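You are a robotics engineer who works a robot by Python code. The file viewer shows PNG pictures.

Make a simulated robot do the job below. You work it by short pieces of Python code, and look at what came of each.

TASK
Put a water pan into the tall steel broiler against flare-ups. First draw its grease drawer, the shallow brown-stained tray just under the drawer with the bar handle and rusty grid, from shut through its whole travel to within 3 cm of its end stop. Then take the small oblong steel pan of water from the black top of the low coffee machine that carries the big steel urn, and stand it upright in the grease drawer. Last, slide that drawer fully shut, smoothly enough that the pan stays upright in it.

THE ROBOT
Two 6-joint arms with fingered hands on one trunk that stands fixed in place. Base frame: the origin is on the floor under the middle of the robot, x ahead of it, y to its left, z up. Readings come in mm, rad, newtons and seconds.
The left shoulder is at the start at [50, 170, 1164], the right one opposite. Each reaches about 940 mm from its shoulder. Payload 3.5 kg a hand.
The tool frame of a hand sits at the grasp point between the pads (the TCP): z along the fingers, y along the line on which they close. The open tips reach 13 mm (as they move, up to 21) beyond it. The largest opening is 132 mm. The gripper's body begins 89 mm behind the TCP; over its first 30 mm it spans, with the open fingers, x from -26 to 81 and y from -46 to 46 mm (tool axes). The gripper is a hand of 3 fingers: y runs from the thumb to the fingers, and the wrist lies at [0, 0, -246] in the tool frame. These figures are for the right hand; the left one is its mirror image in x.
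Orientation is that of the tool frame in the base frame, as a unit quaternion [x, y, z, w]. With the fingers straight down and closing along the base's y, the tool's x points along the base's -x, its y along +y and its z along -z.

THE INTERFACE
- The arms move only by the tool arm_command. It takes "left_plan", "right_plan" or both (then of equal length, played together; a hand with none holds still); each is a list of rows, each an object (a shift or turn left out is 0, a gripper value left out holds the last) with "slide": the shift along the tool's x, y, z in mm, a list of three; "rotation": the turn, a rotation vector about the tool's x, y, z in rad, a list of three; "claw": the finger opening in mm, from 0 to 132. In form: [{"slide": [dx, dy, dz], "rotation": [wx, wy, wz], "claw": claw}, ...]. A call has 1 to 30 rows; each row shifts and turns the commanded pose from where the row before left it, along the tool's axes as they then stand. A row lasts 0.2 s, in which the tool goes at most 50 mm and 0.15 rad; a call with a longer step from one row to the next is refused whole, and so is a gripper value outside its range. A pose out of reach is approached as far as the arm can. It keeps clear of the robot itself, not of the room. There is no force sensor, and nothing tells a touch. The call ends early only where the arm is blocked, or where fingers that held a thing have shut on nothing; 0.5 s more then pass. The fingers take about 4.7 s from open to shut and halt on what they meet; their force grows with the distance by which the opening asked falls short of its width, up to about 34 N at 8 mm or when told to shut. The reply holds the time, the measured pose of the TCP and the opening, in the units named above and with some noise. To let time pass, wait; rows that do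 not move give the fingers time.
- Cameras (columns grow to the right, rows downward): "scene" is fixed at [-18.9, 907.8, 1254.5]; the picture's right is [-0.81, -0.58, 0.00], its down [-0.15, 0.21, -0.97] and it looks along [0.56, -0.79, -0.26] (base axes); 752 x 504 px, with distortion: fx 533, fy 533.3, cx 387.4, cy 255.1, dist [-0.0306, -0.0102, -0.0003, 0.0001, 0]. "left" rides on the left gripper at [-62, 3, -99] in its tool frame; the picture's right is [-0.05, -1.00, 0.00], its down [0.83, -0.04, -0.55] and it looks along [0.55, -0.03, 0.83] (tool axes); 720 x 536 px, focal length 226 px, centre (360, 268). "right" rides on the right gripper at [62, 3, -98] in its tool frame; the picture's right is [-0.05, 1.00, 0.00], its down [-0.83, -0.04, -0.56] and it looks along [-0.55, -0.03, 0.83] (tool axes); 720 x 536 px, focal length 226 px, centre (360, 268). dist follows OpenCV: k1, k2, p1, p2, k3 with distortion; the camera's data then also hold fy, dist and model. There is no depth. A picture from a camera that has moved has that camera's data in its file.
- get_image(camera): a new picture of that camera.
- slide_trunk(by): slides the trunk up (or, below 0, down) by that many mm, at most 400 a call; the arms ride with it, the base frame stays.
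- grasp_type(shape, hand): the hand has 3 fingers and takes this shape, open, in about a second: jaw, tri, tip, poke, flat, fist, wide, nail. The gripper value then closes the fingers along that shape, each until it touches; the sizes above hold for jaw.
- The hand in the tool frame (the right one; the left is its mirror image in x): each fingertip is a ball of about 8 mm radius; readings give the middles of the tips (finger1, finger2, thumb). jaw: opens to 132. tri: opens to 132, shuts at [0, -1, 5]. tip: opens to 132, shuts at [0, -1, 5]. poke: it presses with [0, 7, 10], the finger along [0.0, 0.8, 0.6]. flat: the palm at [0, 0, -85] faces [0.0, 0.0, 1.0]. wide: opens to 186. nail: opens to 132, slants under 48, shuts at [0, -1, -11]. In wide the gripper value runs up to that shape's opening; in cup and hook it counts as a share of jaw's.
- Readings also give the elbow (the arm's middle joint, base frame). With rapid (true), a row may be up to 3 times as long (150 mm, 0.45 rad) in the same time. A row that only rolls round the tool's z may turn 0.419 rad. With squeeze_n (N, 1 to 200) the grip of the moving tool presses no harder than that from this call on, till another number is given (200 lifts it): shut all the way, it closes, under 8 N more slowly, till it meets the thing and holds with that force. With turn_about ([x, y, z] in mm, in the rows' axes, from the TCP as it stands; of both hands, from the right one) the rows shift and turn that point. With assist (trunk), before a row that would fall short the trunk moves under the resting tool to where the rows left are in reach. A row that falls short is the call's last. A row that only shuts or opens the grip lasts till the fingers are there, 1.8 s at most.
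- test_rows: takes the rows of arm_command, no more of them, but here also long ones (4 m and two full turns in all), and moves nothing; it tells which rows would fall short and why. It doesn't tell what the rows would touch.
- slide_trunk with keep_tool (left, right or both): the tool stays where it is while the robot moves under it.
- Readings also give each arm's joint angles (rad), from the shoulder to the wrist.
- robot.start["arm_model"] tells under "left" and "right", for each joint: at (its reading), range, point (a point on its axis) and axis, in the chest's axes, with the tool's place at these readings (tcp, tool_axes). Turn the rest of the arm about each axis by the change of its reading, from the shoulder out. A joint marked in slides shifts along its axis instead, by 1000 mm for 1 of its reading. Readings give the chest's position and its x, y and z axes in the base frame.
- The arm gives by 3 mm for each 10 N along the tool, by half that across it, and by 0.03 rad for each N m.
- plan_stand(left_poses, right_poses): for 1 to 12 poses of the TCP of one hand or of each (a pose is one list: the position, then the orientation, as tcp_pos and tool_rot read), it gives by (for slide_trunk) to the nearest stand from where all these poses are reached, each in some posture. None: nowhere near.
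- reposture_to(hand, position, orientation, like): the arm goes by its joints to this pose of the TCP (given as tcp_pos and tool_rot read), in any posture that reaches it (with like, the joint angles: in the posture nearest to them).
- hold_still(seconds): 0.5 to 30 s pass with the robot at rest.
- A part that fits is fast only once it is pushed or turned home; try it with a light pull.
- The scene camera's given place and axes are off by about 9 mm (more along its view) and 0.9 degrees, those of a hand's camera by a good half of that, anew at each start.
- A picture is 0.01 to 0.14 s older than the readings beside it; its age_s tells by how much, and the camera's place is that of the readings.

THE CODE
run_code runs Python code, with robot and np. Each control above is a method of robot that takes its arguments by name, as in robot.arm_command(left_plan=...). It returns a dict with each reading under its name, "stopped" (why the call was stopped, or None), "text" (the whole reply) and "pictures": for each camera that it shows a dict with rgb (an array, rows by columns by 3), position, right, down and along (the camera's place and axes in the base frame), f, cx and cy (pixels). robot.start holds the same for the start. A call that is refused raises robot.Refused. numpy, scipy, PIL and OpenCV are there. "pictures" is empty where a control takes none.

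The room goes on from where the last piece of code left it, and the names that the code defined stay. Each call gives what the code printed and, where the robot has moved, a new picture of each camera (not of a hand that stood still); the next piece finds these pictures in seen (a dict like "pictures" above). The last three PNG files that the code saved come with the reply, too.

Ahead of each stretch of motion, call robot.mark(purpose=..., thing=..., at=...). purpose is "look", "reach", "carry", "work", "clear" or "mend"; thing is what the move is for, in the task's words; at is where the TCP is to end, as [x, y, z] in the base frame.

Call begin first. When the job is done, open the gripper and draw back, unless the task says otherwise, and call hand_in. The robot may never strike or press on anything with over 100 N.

Request:
begin()

```text
The code runs in /workdir/runs/start0.
time: 0.0
left_tcp_pos: [490.9, 265.7, 1105.4]
left_tool_rot: [0.0, 1.0, 0.0, 0.0]
left_width: 132.1
left_shape: jaw
left_fingertips: [[-11.7, 73.5, 4.5], [12.1, 73.4, 4.7], [0.1, -75.2, 3.7]]
left_joint angles: [0.215, 1.969, 0.0, 0.068, 0.0, -1.969, 1.356]
left_elbow: [398.5, 247.2, 1318.9]
right_tcp_pos: [525.2, -188.4, 1103.1]
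right_tool_rot: [0.0, 1.0, 0.0, 0.0]
right_width: 131.8
right_shape: jaw
right_fingertips: [[12.1, 73.8, 5.1], [-11.7, 74.3, 4.5], [-0.5, -75.8, 3.5]]
right_joint angles: [0.04, 1.941, 0.0, 0.091, 0.0, -1.941, -1.611]
right_elbow: [430.2, -185.6, 1311.9]
trunk travel left (down, up): [-649.0, 61.0]
chest position: [-0.1, -1.0, 1163.9]
chest axes: [[1.0, -0.0002, 0.0], [0.0002, 1.0, -0.0001], [0.0, 0.0001, 1.0]]
at 0 s; pictures: scene, right, left
```

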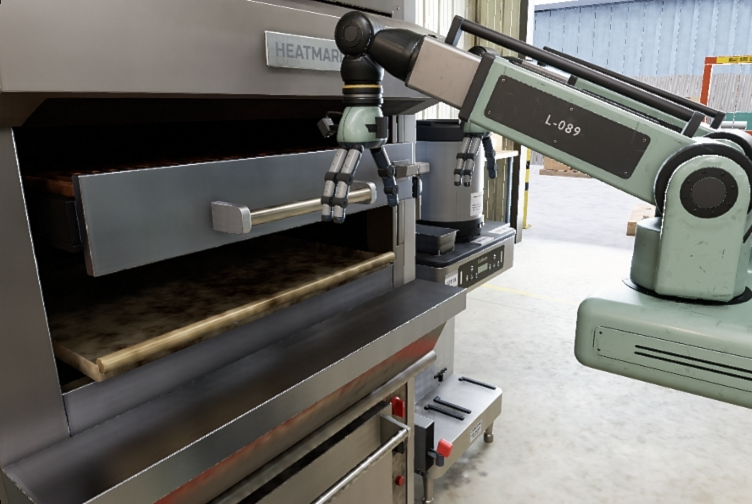

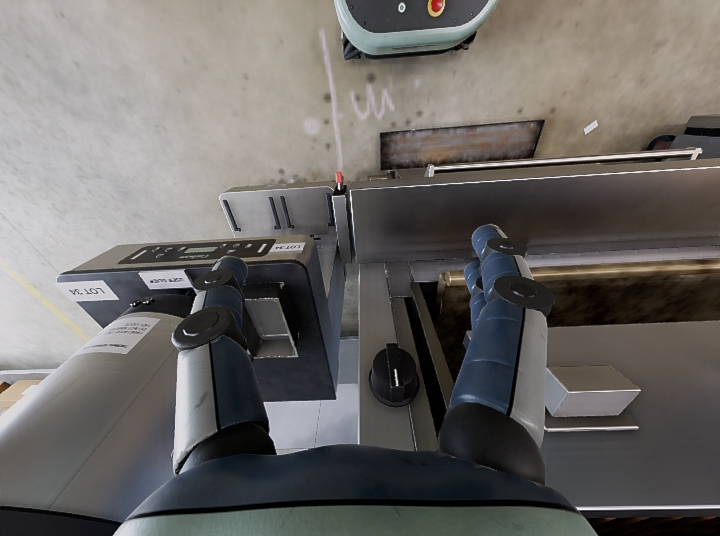

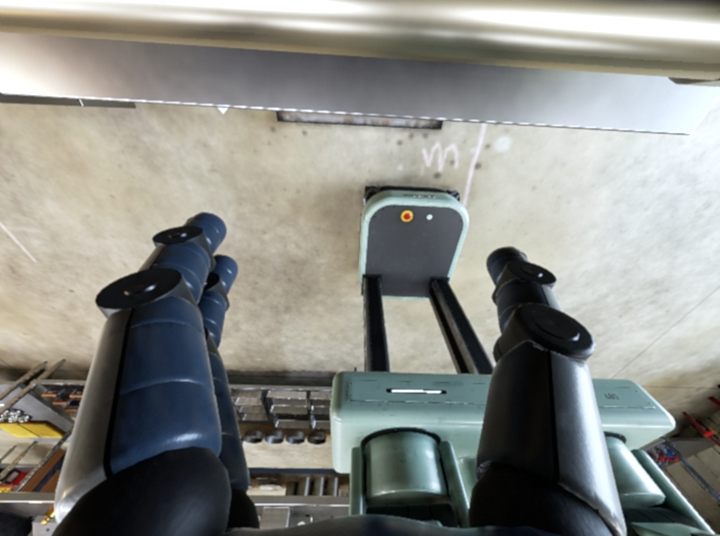

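```python
import json, cv2
from PIL import Image
s=robot.start
print(s.keys())
print(s['text'])
print(json.dumps(s['arm_model'],indent=0,default=lambda o:np.asarray(o).tolist())[:6000].replace('\n',' '))
for k,p in s['pictures'].items():
    print(k,{kk:(v if kk!='rgb' else v.shape) for kk,v in p.items()})
    Image.fromarray(p['rgb']).resize((p['rgb'].shape[1]*2,p['rgb'].shape[0]*2),Image.LANCZOS).save(f's0_{k}.png')
```

```text
dict_keys(['stopped', 'text', 'time', 'left_tcp_pos', 'left_tool_rot', 'left_width', 'left_shape', 'left_fingertips', 'left_joint angles', 'left_elbow', 'right_tcp_pos', 'right_tool_rot', 'right_width', 'right_shape', 'right_fingertips', 'right_joint angles', 'right_elbow', 'trunk travel left (down, up)', 'chest position', 'chest axes', 'pictures', 'arm_model'])
time: 0.0
left_tcp_pos: [490.9, 265.7, 1105.4]
left_tool_rot: [0.0, 1.0, 0.0, 0.0]
left_width: 132.1
left_shape: jaw
left_fingertips: [[-11.7, 73.5, 4.5], [12.1, 73.4, 4.7], [0.1, -75.2, 3.7]]
left_joint angles: [0.215, 1.969, 0.0, 0.068, 0.0, -1.969, 1.356]
left_elbow: [398.5, 247.2, 1318.9]
right_tcp_pos: [525.2, -188.4, 1103.1]
right_tool_rot: [0.0, 1.0, 0.0, 0.0]
right_width: 131.8
right_shape: jaw
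right_fingertips: [[12.1, 73.8, 5.1], [-11.7, 74.3, 4.5], [-0.5, -75.8, 3.5]]
right_joint angles: [0.04, 1.941, 0.0, 0.091, 0.0, -1.941, -1.611]
right_elbow: [430.2, -185.6, 1311.9]
trunk travel left (down, up): [-649.0, 61.0]
chest position: [-0.1, -1.0, 1163.9]
chest axes: [[1.0, -0.0002, 0.0], [0.0002, 1.0, -0.0001], [0.0, 0.0001, 1.0]]
{ "left": { "at": [ 0.21502, 1.96821, 0.00017, 0.06877, 0.00017, -1.96786, 1.35595 ], "range": [ [ -1.8675, 1.8675 ], [ 0.66323, 2.40855 ], [ 0.0, 0.0 ], [ 0.0, 0.27925 ], [ -2.86234, 2.86234 ], [ -2.00713, 2.00713 ], [ -3.00197, 3.00197 ] ], "point": [ [ 50.0, 169.9, -129.3 ], [ 50.0, 169.9, 0.7 ], [ 320.2, 228.9, 116.9 ], [ 400.2, 246.4, 151.3 ], [ 400.2, 246.4, 151.3 ], [ 490.3, 266.0, 190.0 ], [ 490.3, 266.0, 125.0 ] ], "axis": [ [ 0.0, -0.0001, 1.0 ], [ 0.2133, -0.977, -0.0001 ], [ 0.0, 0.0, 0.0 ], [ 0.9008, 0.1967, 0.3872 ], [ -0.9008, -0.1967, -0.3872 ], [ 0.2133, -0.977, 0.0001 ], [ -0.0005, 0.0, 1.0 ] ], "slides": [ false, false, false, true, false, false, false ], "tcp": [ 490.4, 266.0, -56.4 ], "tool_axes": [ [ -1.0, -0.0002, -0.0005 ], [ -0.0002, 1.0, 0.0 ], [ 0.0005, 0.0, -1.0 ] ] }, "right": { "at": [ 0.04049, 1.94133, 0.0, 0.08988, -0.00017, -1.94116, -1.61094 ], "range": [ [ -1.8675, 1.8675 ], [ 0.66323, 2.40855 ], [ 0.0, 0.0 ], [ 0.0, 0.27925 ], [ -2.86234, 2.86234 ], [ -2.00713, 2.00713 ], [ -3.00197, 3.00197 ] ], "point": [ [ 50.0, -170.1, -129.3 ], [ 50.0, -170.1, 0.7 ], [ 329.4, -181.4, 109.4 ], [ 431.7, -185.6, 149.2 ], [ 431.7, -185.6, 149.2 ], [ 524.8, -189.3, 185.4 ], [ 524.9, -189.3, 120.4 ] ], "axis": [ [ 0.0, 0.0001, -1.0 ], [ -0.0404, -0.9992, -0.0001 ], [ 0.0, 0.0, 0.0 ], [ 0.9313, -0.0377, 0.3622 ], [ 0.9313, -0.0377, 0.3622 ], [ -0.0405, -0.9992, 0.0 ], [ 0.0002, -0.0001, -1.0 ] ], "slides": [ false, false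, false, true, false, false, false ], "tcp": [ 524.9, -189.4, -61.0 ], "tool_axes": [ [ -1.0, 0.0003, -0.0002 ], [ 0.0003, 1.0, -0.0001 ], [ 0.0002, -0.0001, -1.0 ] ] } }
scene {'position': array([ -18.9,  907.8, 1254.5]), 'right': array([-0.8145, -0.5801,  0.    ]), 'down': array([-0.1519,  0.2133, -0.9651]), 'along': array([ 0.5599, -0.7861, -0.2618]), 'f': 533.0, 'cx': 387.4, 'cy': 255.1, 'fy': 533.3, 'dist': array([-0.0306, -0.0102, -0.0003,  0.0001,  0.    ]), 'model': 'radial', 'age_s': 0.028, 'rgb': (504, 752, 3)}
right {'position': array([ 462.6, -186.2, 1198.6]), 'right': array([5.340e-02, 9.985e-01, 1.000e-04]), 'down': array([ 0.8306, -0.0446,  0.555 ]), 'along': array([ 0.5542, -0.0296, -0.8318]), 'f': 226.4, 'cx': 360.0, 'cy': 268.0, 'age_s': 0.037, 'rgb': (536, 720, 3)}
left {'position': array([ 553.3,  268.8, 1205.8]), 'right': array([ 0.0513, -0.9987,  0.0013]), 'down': array([-0.8308, -0.0419,  0.5549]), 'along': array([-0.5542, -0.0296, -0.8319]), 'f': 226.4, 'cx': 360.0, 'cy': 268.0, 'age_s': 0.023, 'rgb': (536, 720, 3)}
at 0 s; pictures: s0_scene.png, s0_right.png, s0_left.png
```

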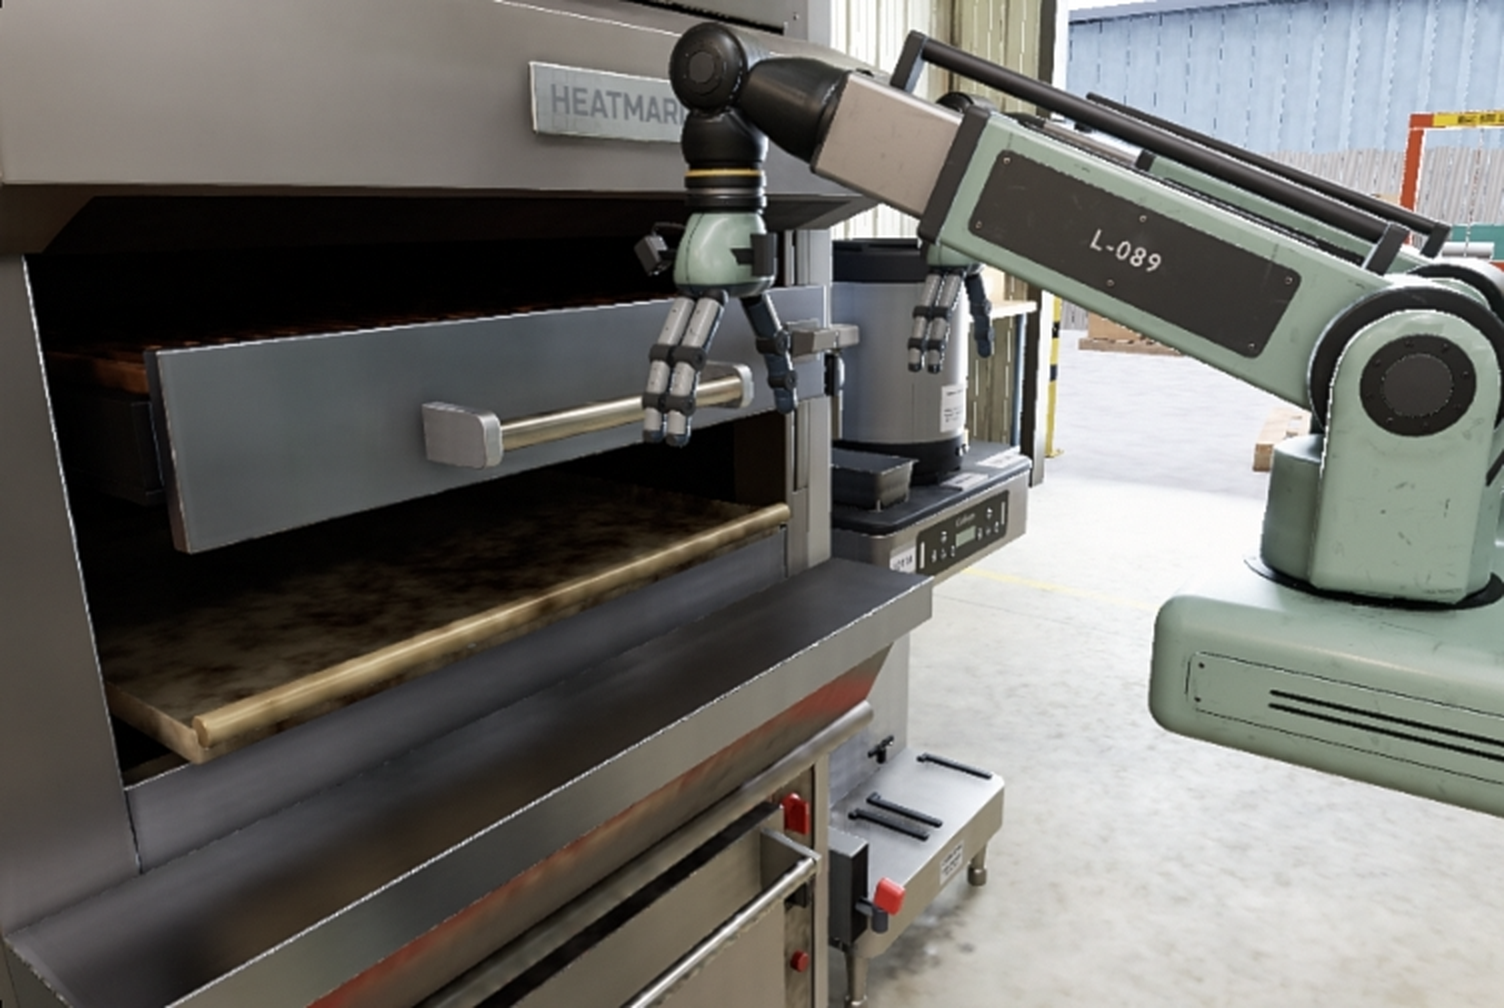

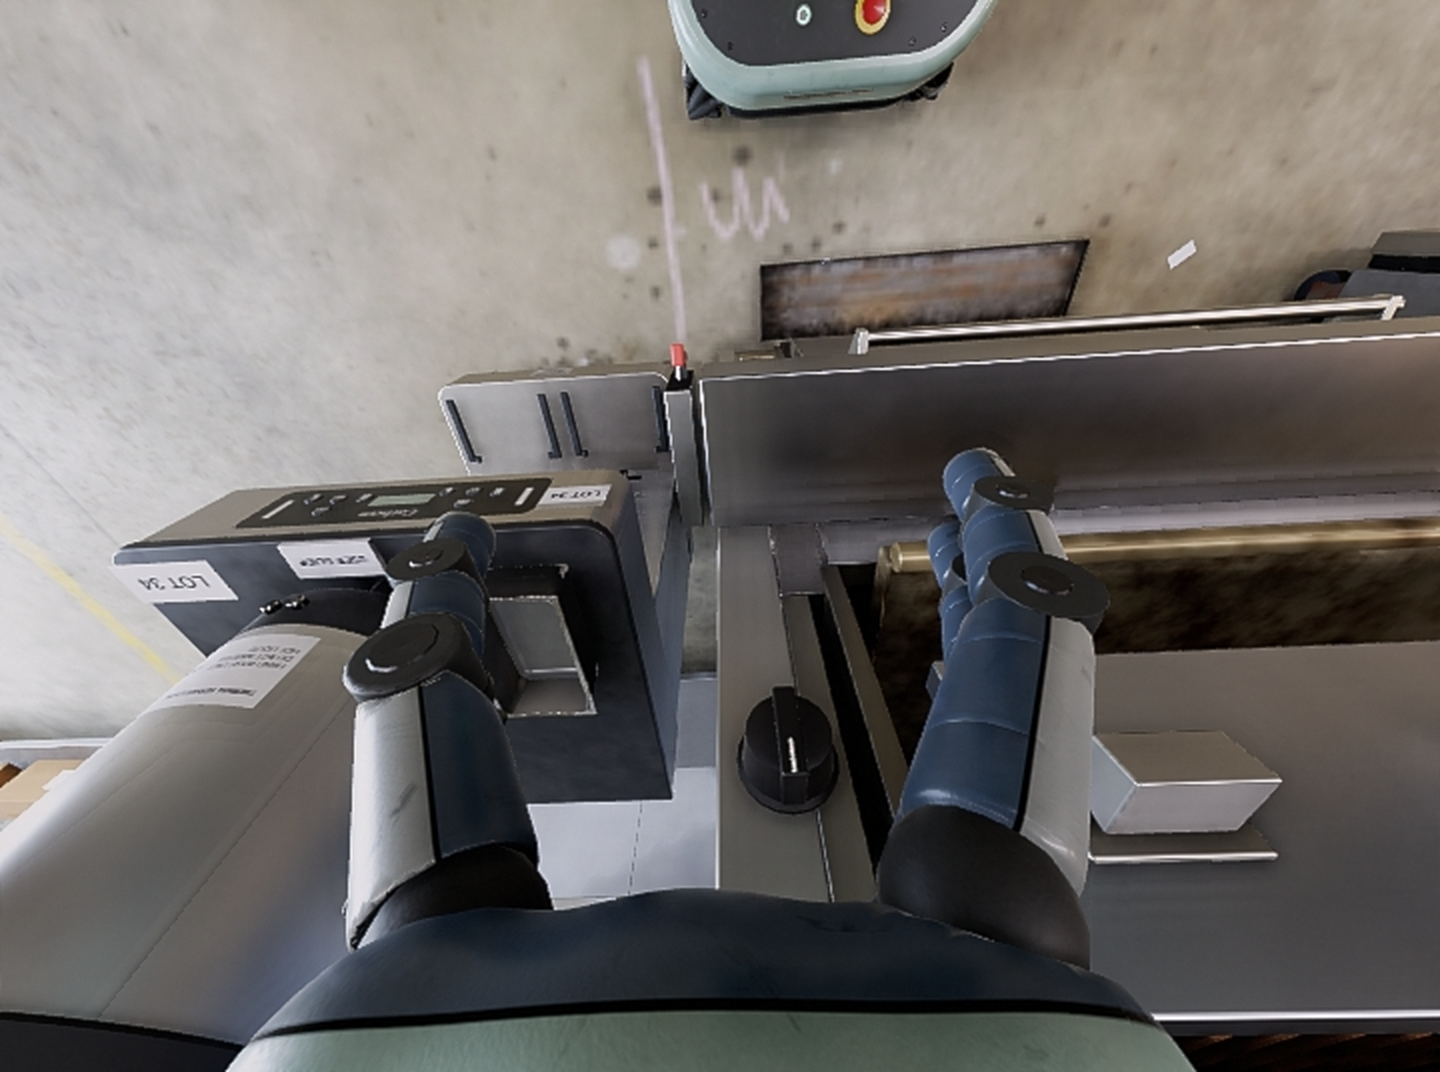

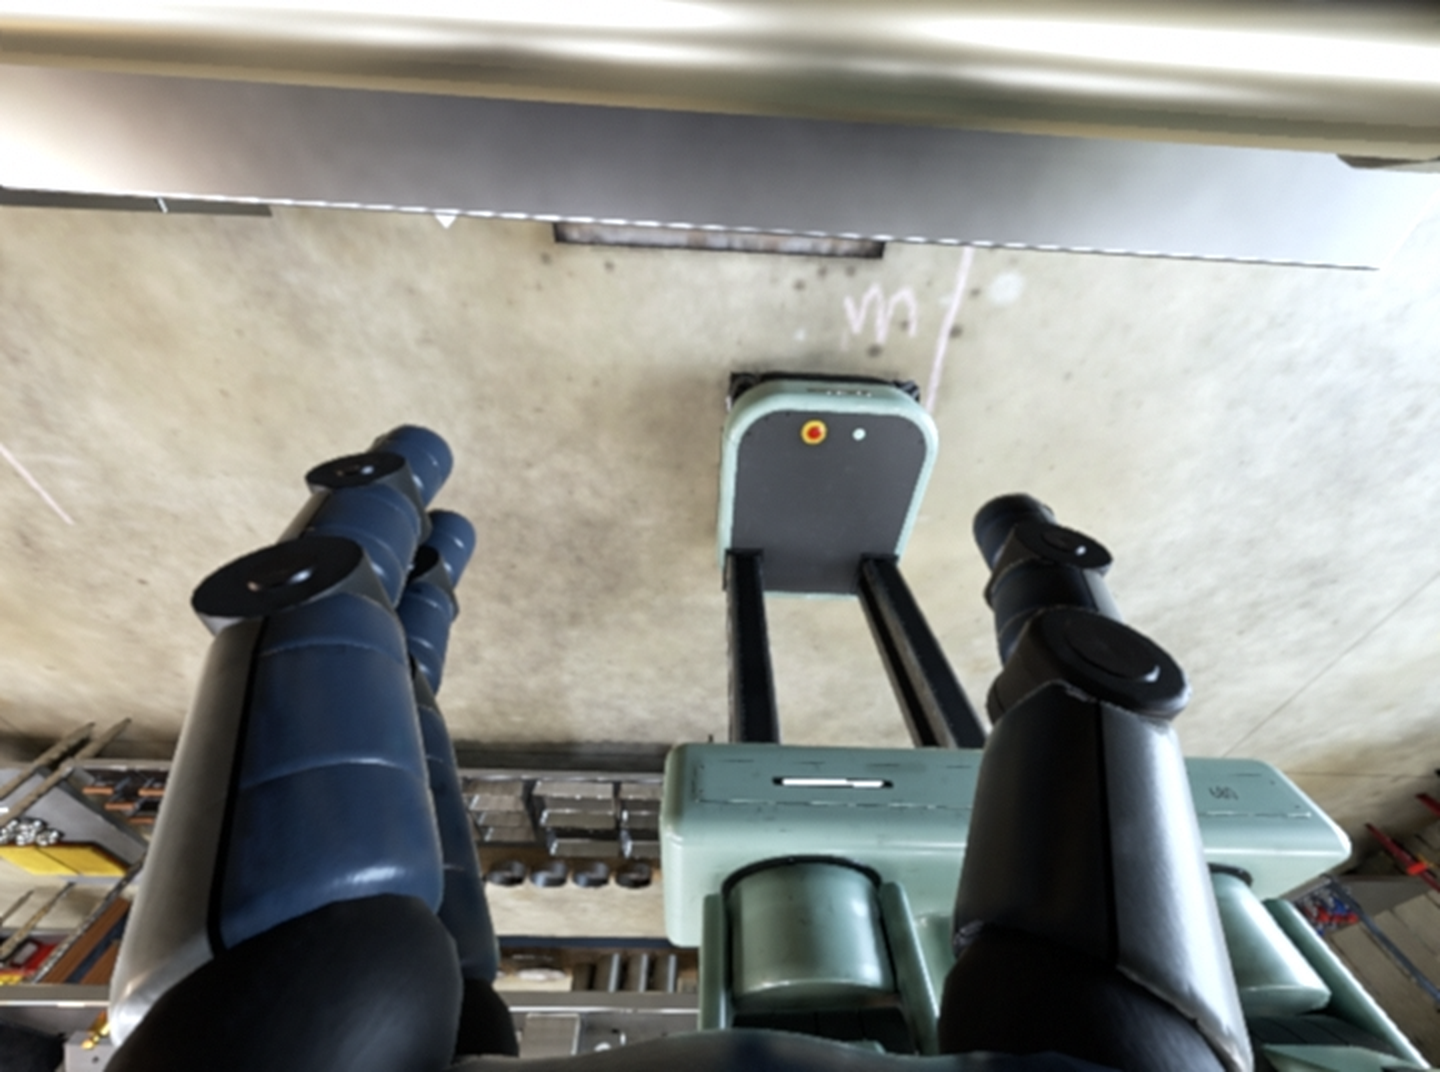

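```python
from scipy.spatial.transform import Rotation as Rot
from PIL import ImageDraw
np.set_printoptions(precision=1,suppress=True,linewidth=160)
def Kof(p): return np.array([[p['f'],0,p['cx']],[0,p.get('fy',p['f']),p['cy']],[0,0,1.]])
def Rof(p): return np.array([p['right'],p['down'],p['along']],float)
def ray(p,u,v):
    d=np.asarray(p.get('dist',np.zeros(5)),float)
    x=cv2.undistortPoints(np.array([[[u,v]]],float),Kof(p),d)[0,0]
    r=Rof(p).T@np.array([x[0],x[1],1]); return np.array(p['position'],float),r/np.linalg.norm(r)
def proj(p,X):
    X=np.atleast_2d(np.array(X,float)); c=(X-p['position'])@Rof(p).T
    d=np.asarray(p.get('dist',np.zeros(5)),float)
    uv,_=cv2.projectPoints(c,np.zeros(3),np.zeros(3),Kof(p),d); return uv[:,0]
def tri(*obs):
    A=np.zeros((3,3));b=np.zeros(3);rs=[]
    for p,u,v in obs:
        o,d=ray(p,u,v);M=np.eye(3)-np.outer(d,d);A+=M;b+=M@o;rs.append((o,M))
    X=np.linalg.solve(A,b);return X,[round(float(np.linalg.norm(M@(X-o))),1) for o,M in rs]
def onplane(p,u,v,ax,val):
    o,d=ray(p,u,v);return o+d*(val-o[ax])/d[ax]
def crop(p,box,sc,name,gamma=1.0,pts=None,lines=None,step=10):
    im=p['rgb'] if isinstance(p,dict) else p
    x0,y0,x1,y1=box
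    c=im[y0:y1,x0:x1].astype(float)/255
    c=(np.clip(c,0,1)**gamma*255).astype(np.uint8)
    I=Image.fromarray(c).resize(((x1-x0)*sc,(y1-y0)*sc),Image.BICUBIC);D=ImageDraw.Draw(I)
    f=lambda u,v:((u-x0+.5)*sc,(v-y0+.5)*sc)
    for u in range(-(-x0//step)*step,x1,step):
        a=f(u,y0)[0];D.line([a,0,a,8],fill='yellow');D.text((a+2,8),str(u),fill='yellow')
    for v in range(-(-y0//step)*step,y1,step):
        a=f(x0,v)[1];D.line([0,a,8,a],fill='yellow');D.text((10,a-4),str(v),fill='yellow')
    if pts is not None:
        for u,v in pts:
            a,b=f(u,v);D.ellipse([a-3,b-3,a+3,b+3],outline='red')
    if lines is not None:
        for L in lines: D.line([f(*q) for q in L],fill='lime')
    I.save(name)
def avgimg(cam,n=6):
    ps=[robot.get_image(camera=cam)['pictures'][cam] for i in range(n)]
    p=dict(ps[0]);p['rgb']=np.mean([q['rgb'] for q in ps],0)
    for k in ['position','right','down','along']: p[k]=np.mean([q[k] for q in ps],0)
    return p
S0=avgimg('scene');R0=avgimg('right');L0=avgimg('left')
print(R0['position'],L0['position'])
crop(S0,(360,130,520,310),7,'a.png',0.6)
crop(R0,(200,230,480,440),5,'b.png',0.6)
crop(S0,(0,150,240,440),4,'c.png',0.5)
```

```text
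[ 462.6 -186.2 1198.6] [ 553.3  268.8 1205.8]
at 0 s; pictures: a.png, b.png, c.png
```

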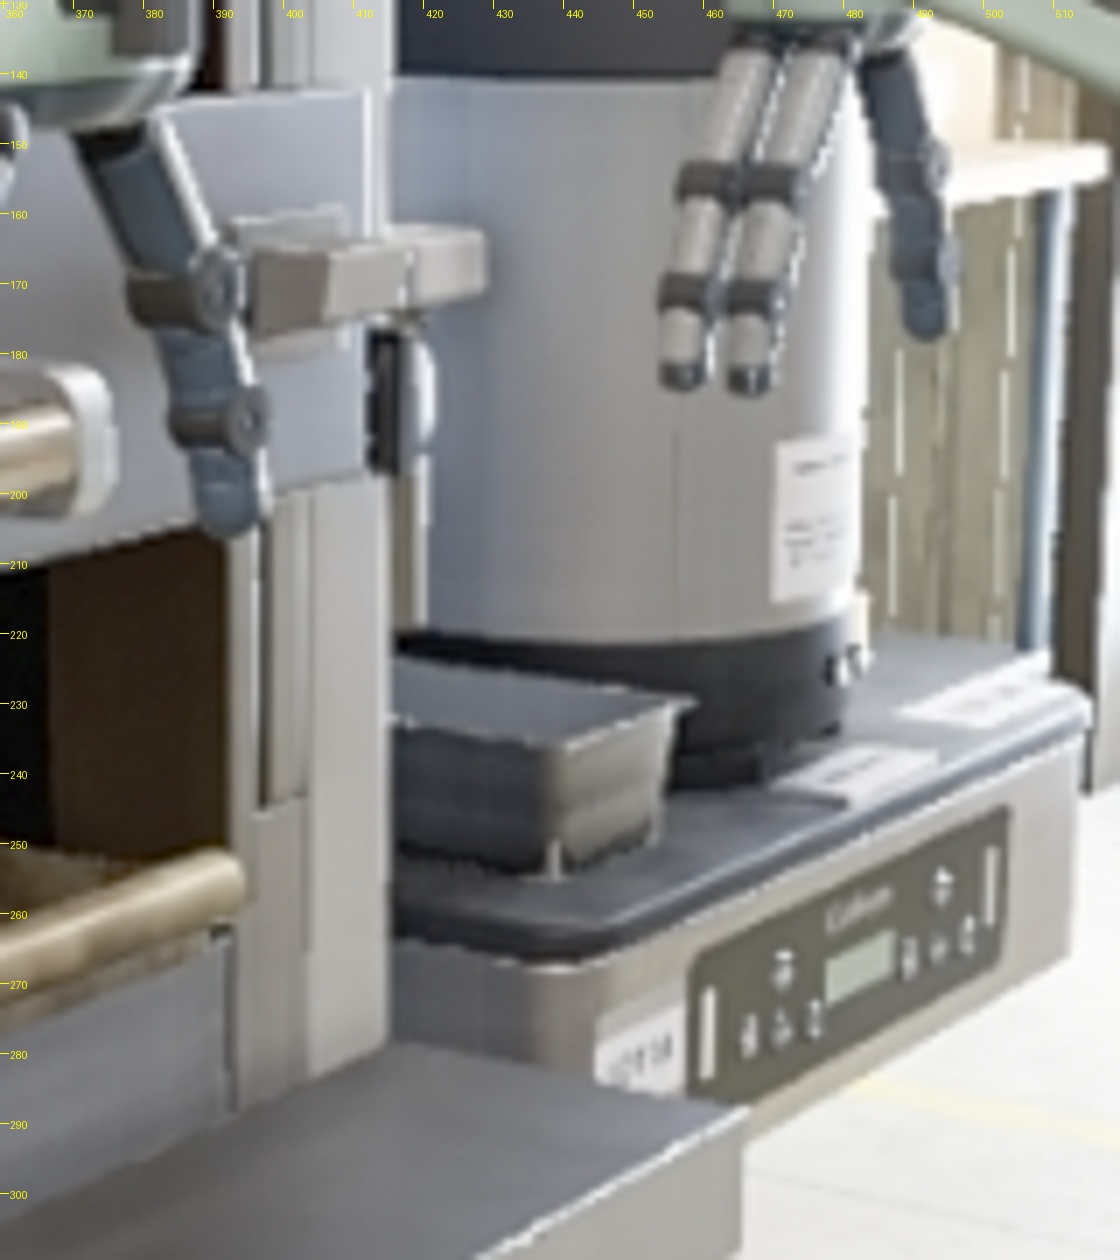

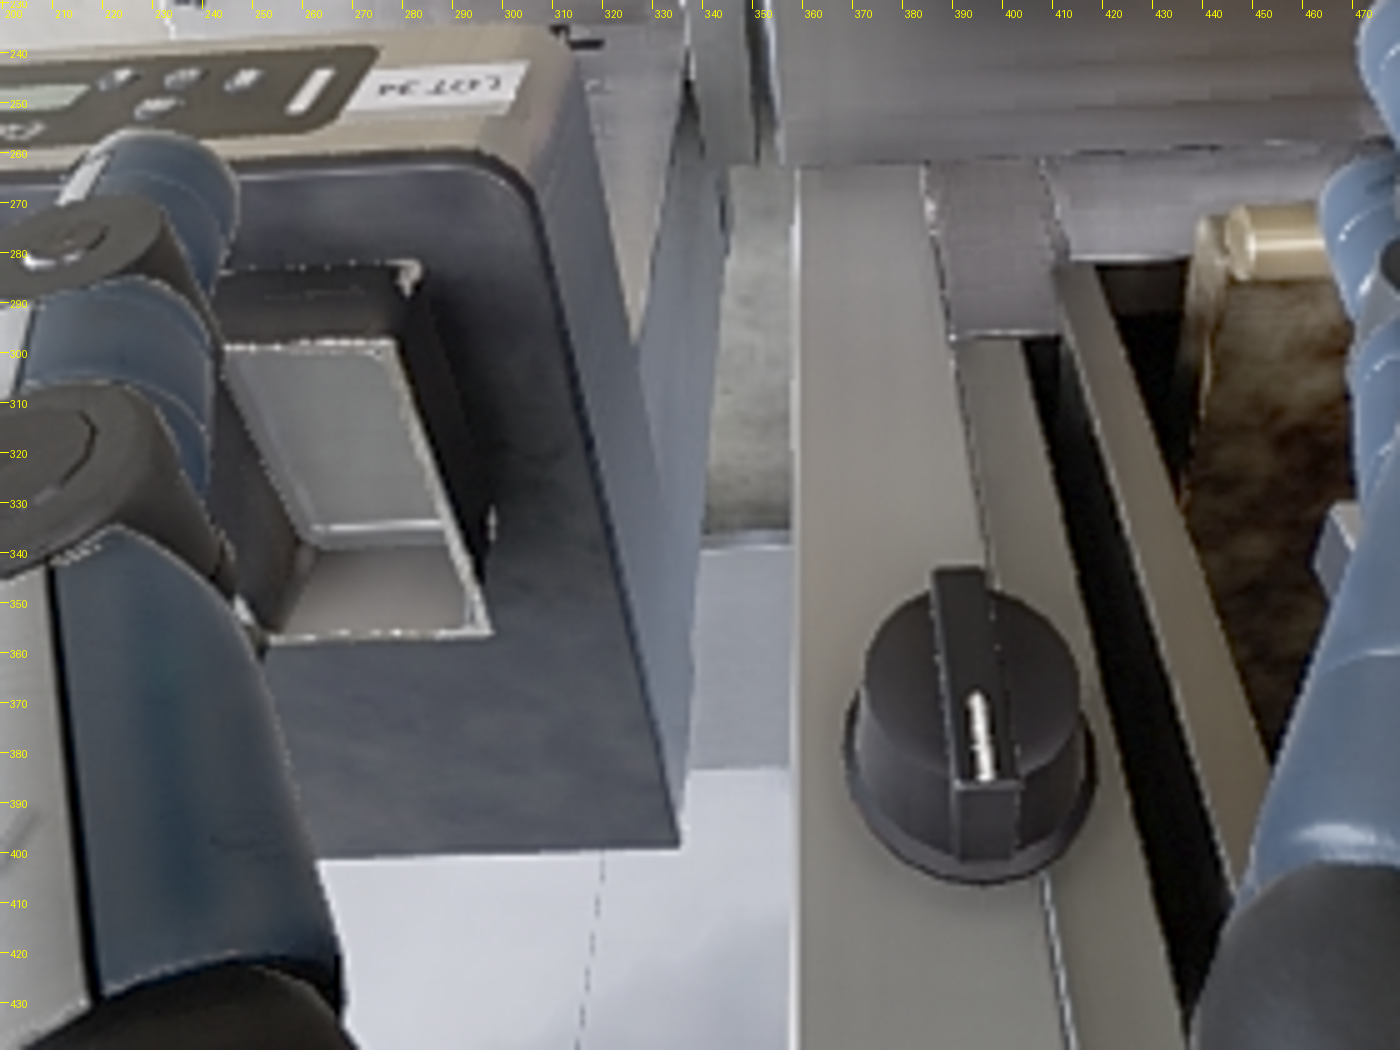

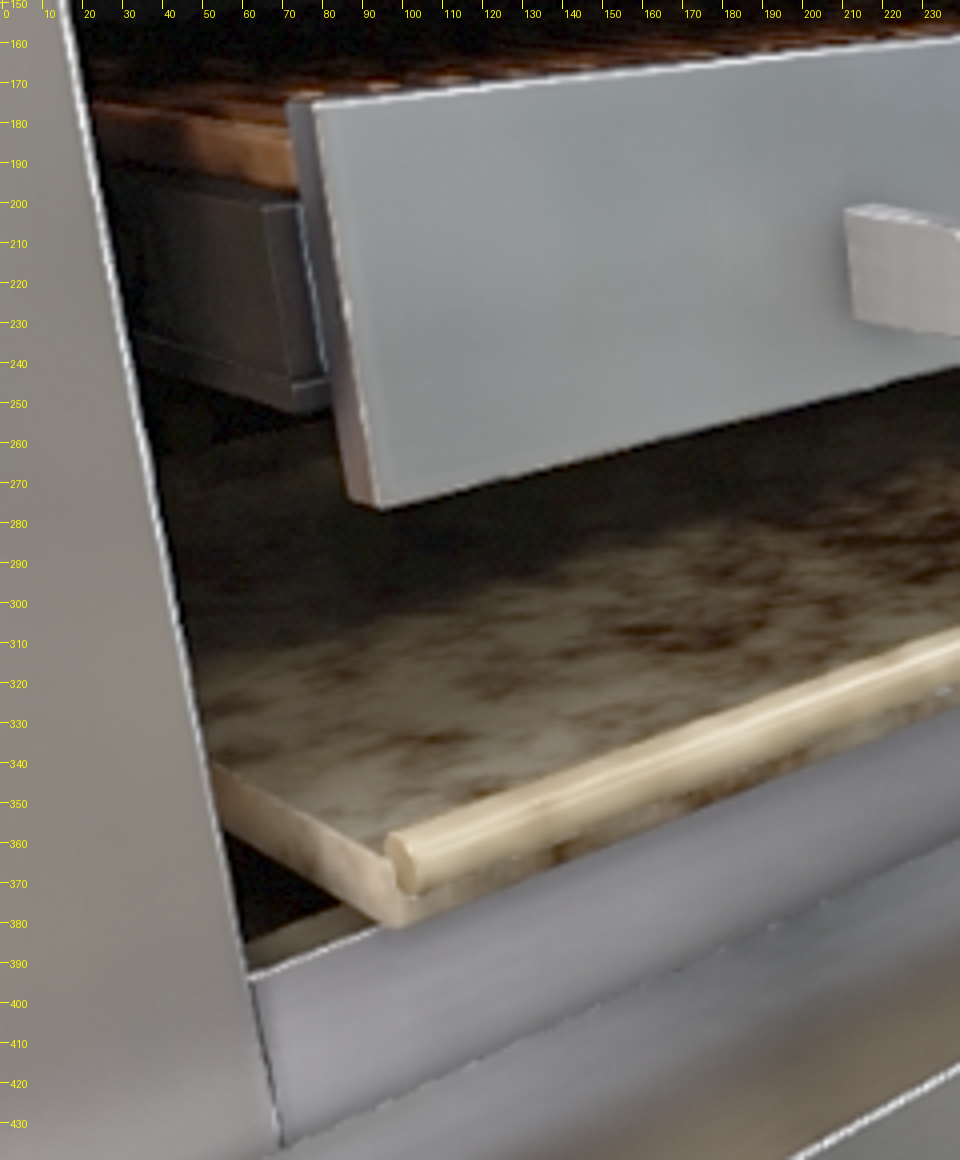

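```python
def pose(r,h): return np.array(r[h+'_tcp_pos'],float),Rot.from_quat(r[h+'_tool_rot'])
def tips(r,h):
    p,R=pose(r,h);return p+R.apply(np.array(r[h+'_fingertips']))
T=np.vstack([tips(s,'left'),tips(s,'right')])
print(proj(S0,T)); print(proj(R0,T[3:]),proj(L0,T[:3]))
for n,o in dict(shelf=[(S0,466,288),(R0,350,190),(L0,689,134)],edge=[(S0,415,278),(R0,359,263)],roll=[(S0,391,255),(R0,447,278)],pan=[(S0,439,236),(R0,279,298)],panb=[(S0,439,255),(R0,283,282)],c1=[(S0,403,243.5),(R0,389,297)],c2=[(S0,393,262),(R0,412,282)],lab=[(S0,445,276.5),(R0,302,251)]).items():
    print(n,*tri(*o))
crop(S0,(300,140,510,240),6,'a.png',0.7,pts=proj(S0,T))
crop(R0,(300,0,720,260),3,'b.png',0.8,pts=proj(R0,T[3:]),step=20)
crop(L0,(240,60,720,260),3,'c.png',1,pts=proj(L0,T[:3]),step=20)
```

```text
[[322.5 219.3]
 [334.9 221.4]
 [388.  205.4]
 [461.9 186.2]
 [452.  185. ]
 [486.7 178.1]]
[[513.3 232.7]
 [500.7 273.6]
 [219.  269.8]] [[214.  230. ]
 [227.4 269.1]
 [497.2 263.3]]
shelf [ 552.9 -209.6  831.4] [10.9, 5.5, 6.5]
edge [ 687.  -201.3  839. ] [3.4, 3.4]
roll [666.1 -69.  930.7] [0.5, 0.5]
pan [ 691.3 -327.8  925.4] [3.0, 3.0]
panb [ 699.5 -340.8  868.6] [5.3, 5.3]
c1 [ 690.8 -154.6  938. ] [0.3, 0.3]
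c2 [ 692.4 -113.   900.4] [1.0, 1.0]
lab [ 662.8 -309.8  820.5] [6.4, 6.4]
at 0 s; pictures: a.png, b.png, c.png
```

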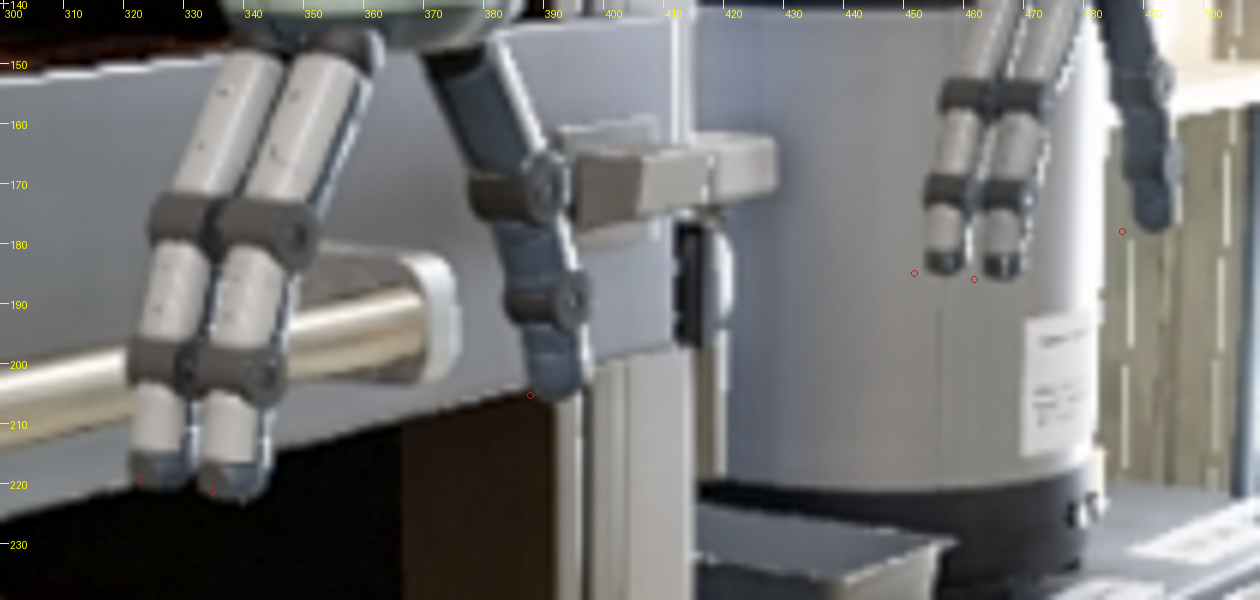

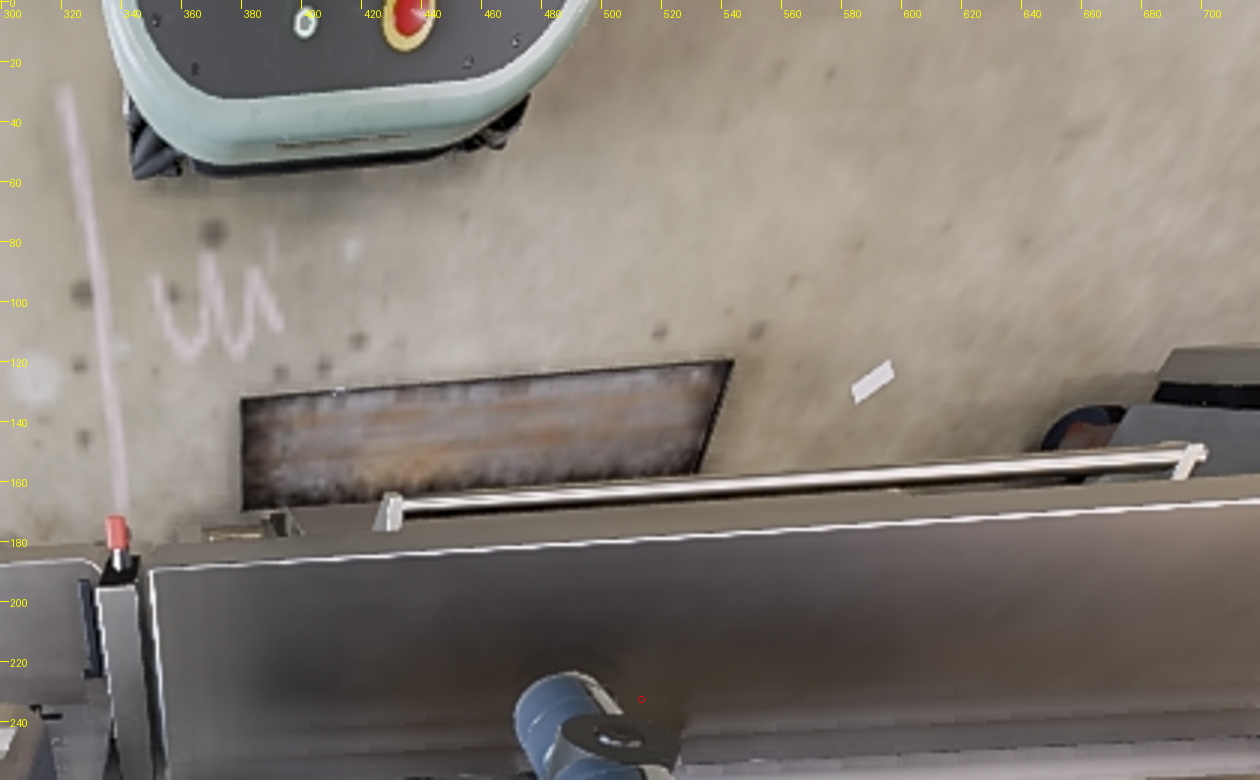

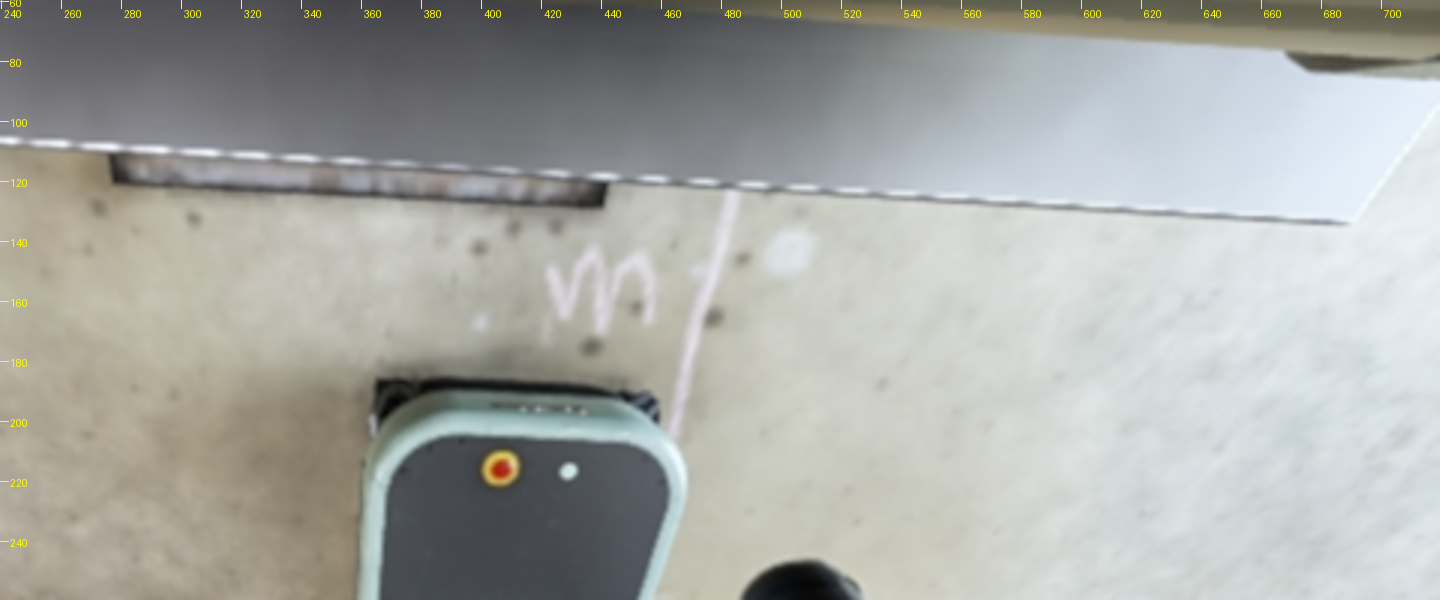

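```python
def pair(p,b1,b2,sc,name,g):
    crop(p,b1,sc,'/tmp/t1.jpg',g);crop(p,b2,sc,'/tmp/t2.jpg',g)
    a=Image.open('/tmp/t1.jpg');b=Image.open('/tmp/t2.jpg');I=Image.new('RGB',(a.width+b.width,max(a.height,b.height)));I.paste(a,(0,0));I.paste(b,(a.width,0));I.save(name)
pair(R0,(180,220,270,330),(450,220,540,330),8,'a.png',0.6)
pair(L0,(160,200,250,310),(470,200,560,310),8,'b.png',0.6)
pair(S0,(315,185,405,230),(445,160,505,205),10,'c.png',0.8)
```

```text
at 0 s; pictures: a.png, b.png, c.png
```

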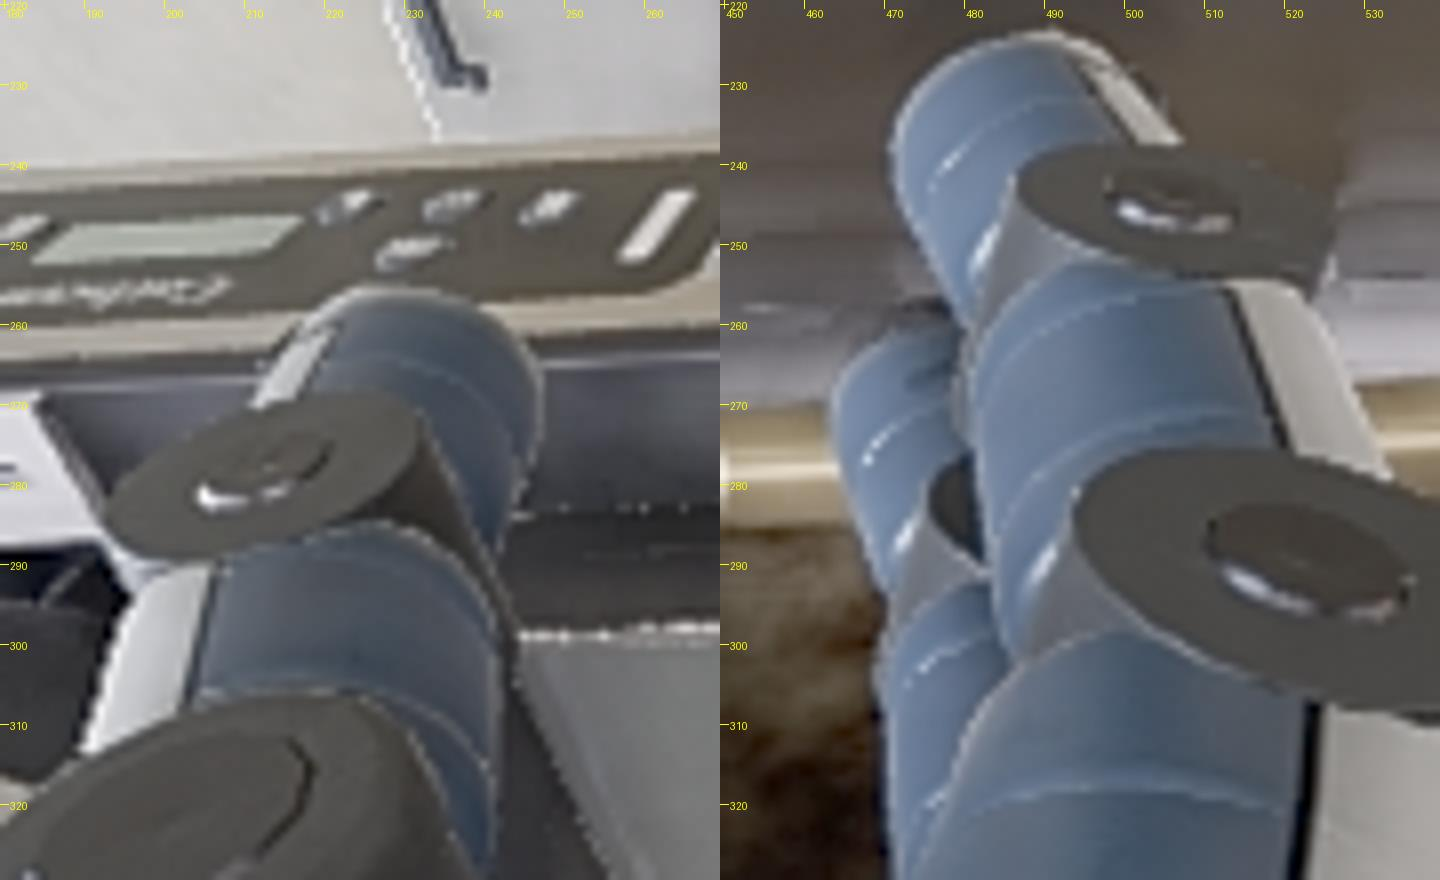

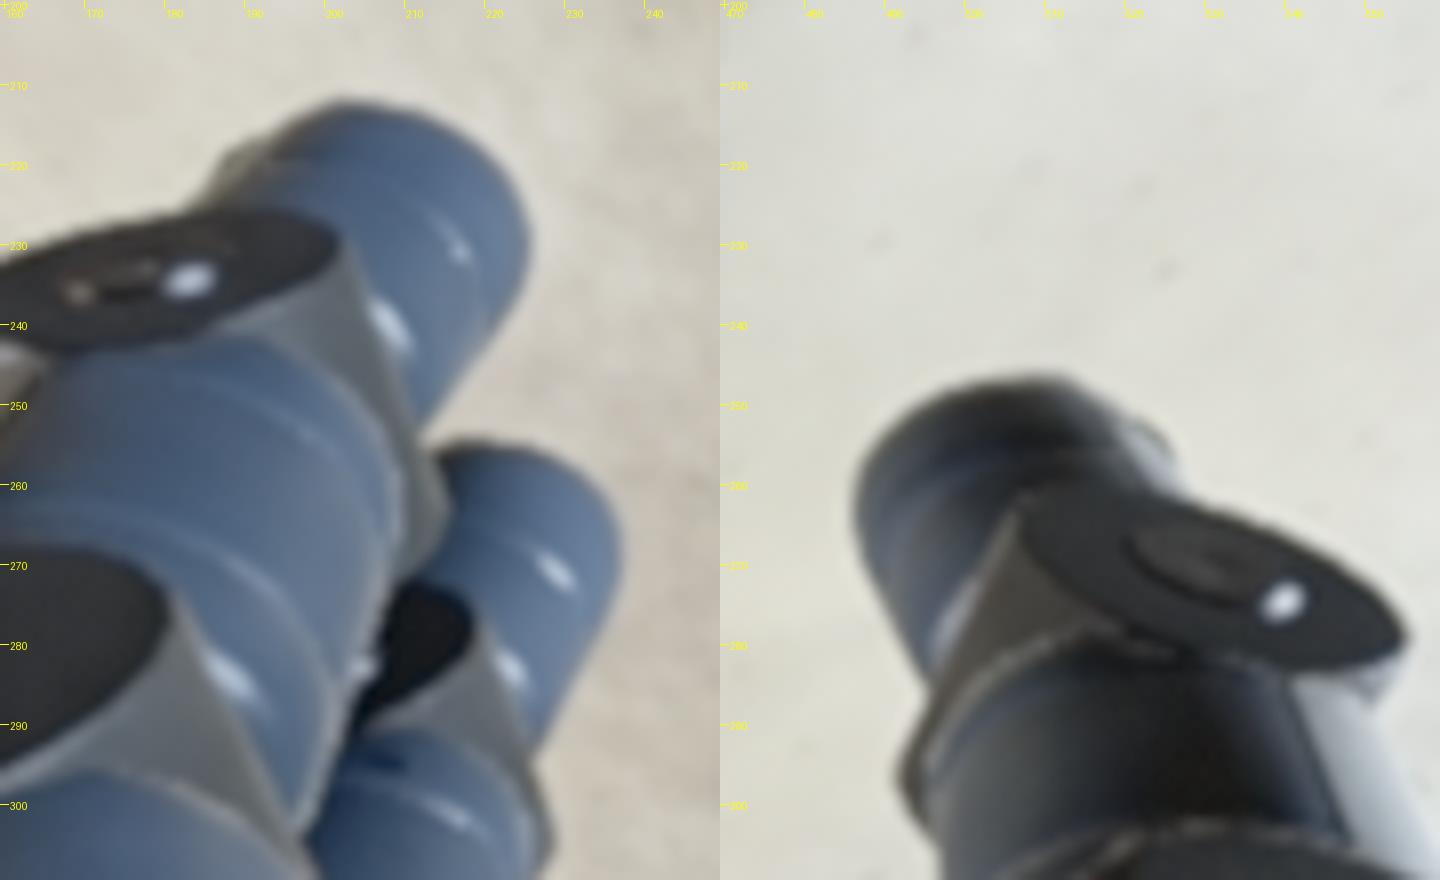

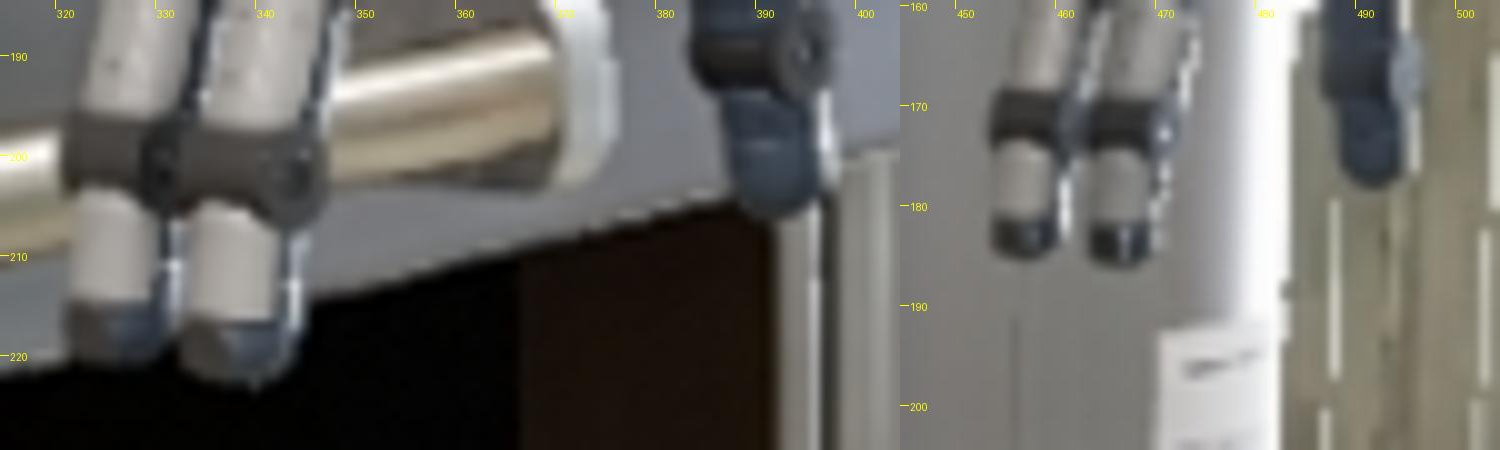

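```python
crop(R0,(500,230,720,536),4,'a.png',0.6)
crop(S0,(0,0,460,260),3,'b.png',0.45,step=20)
crop(S0,(375,215,475,305),12,'c.png',0.7,step=5)
```

```text
at 0 s; pictures: a.png, b.png, c.png
```

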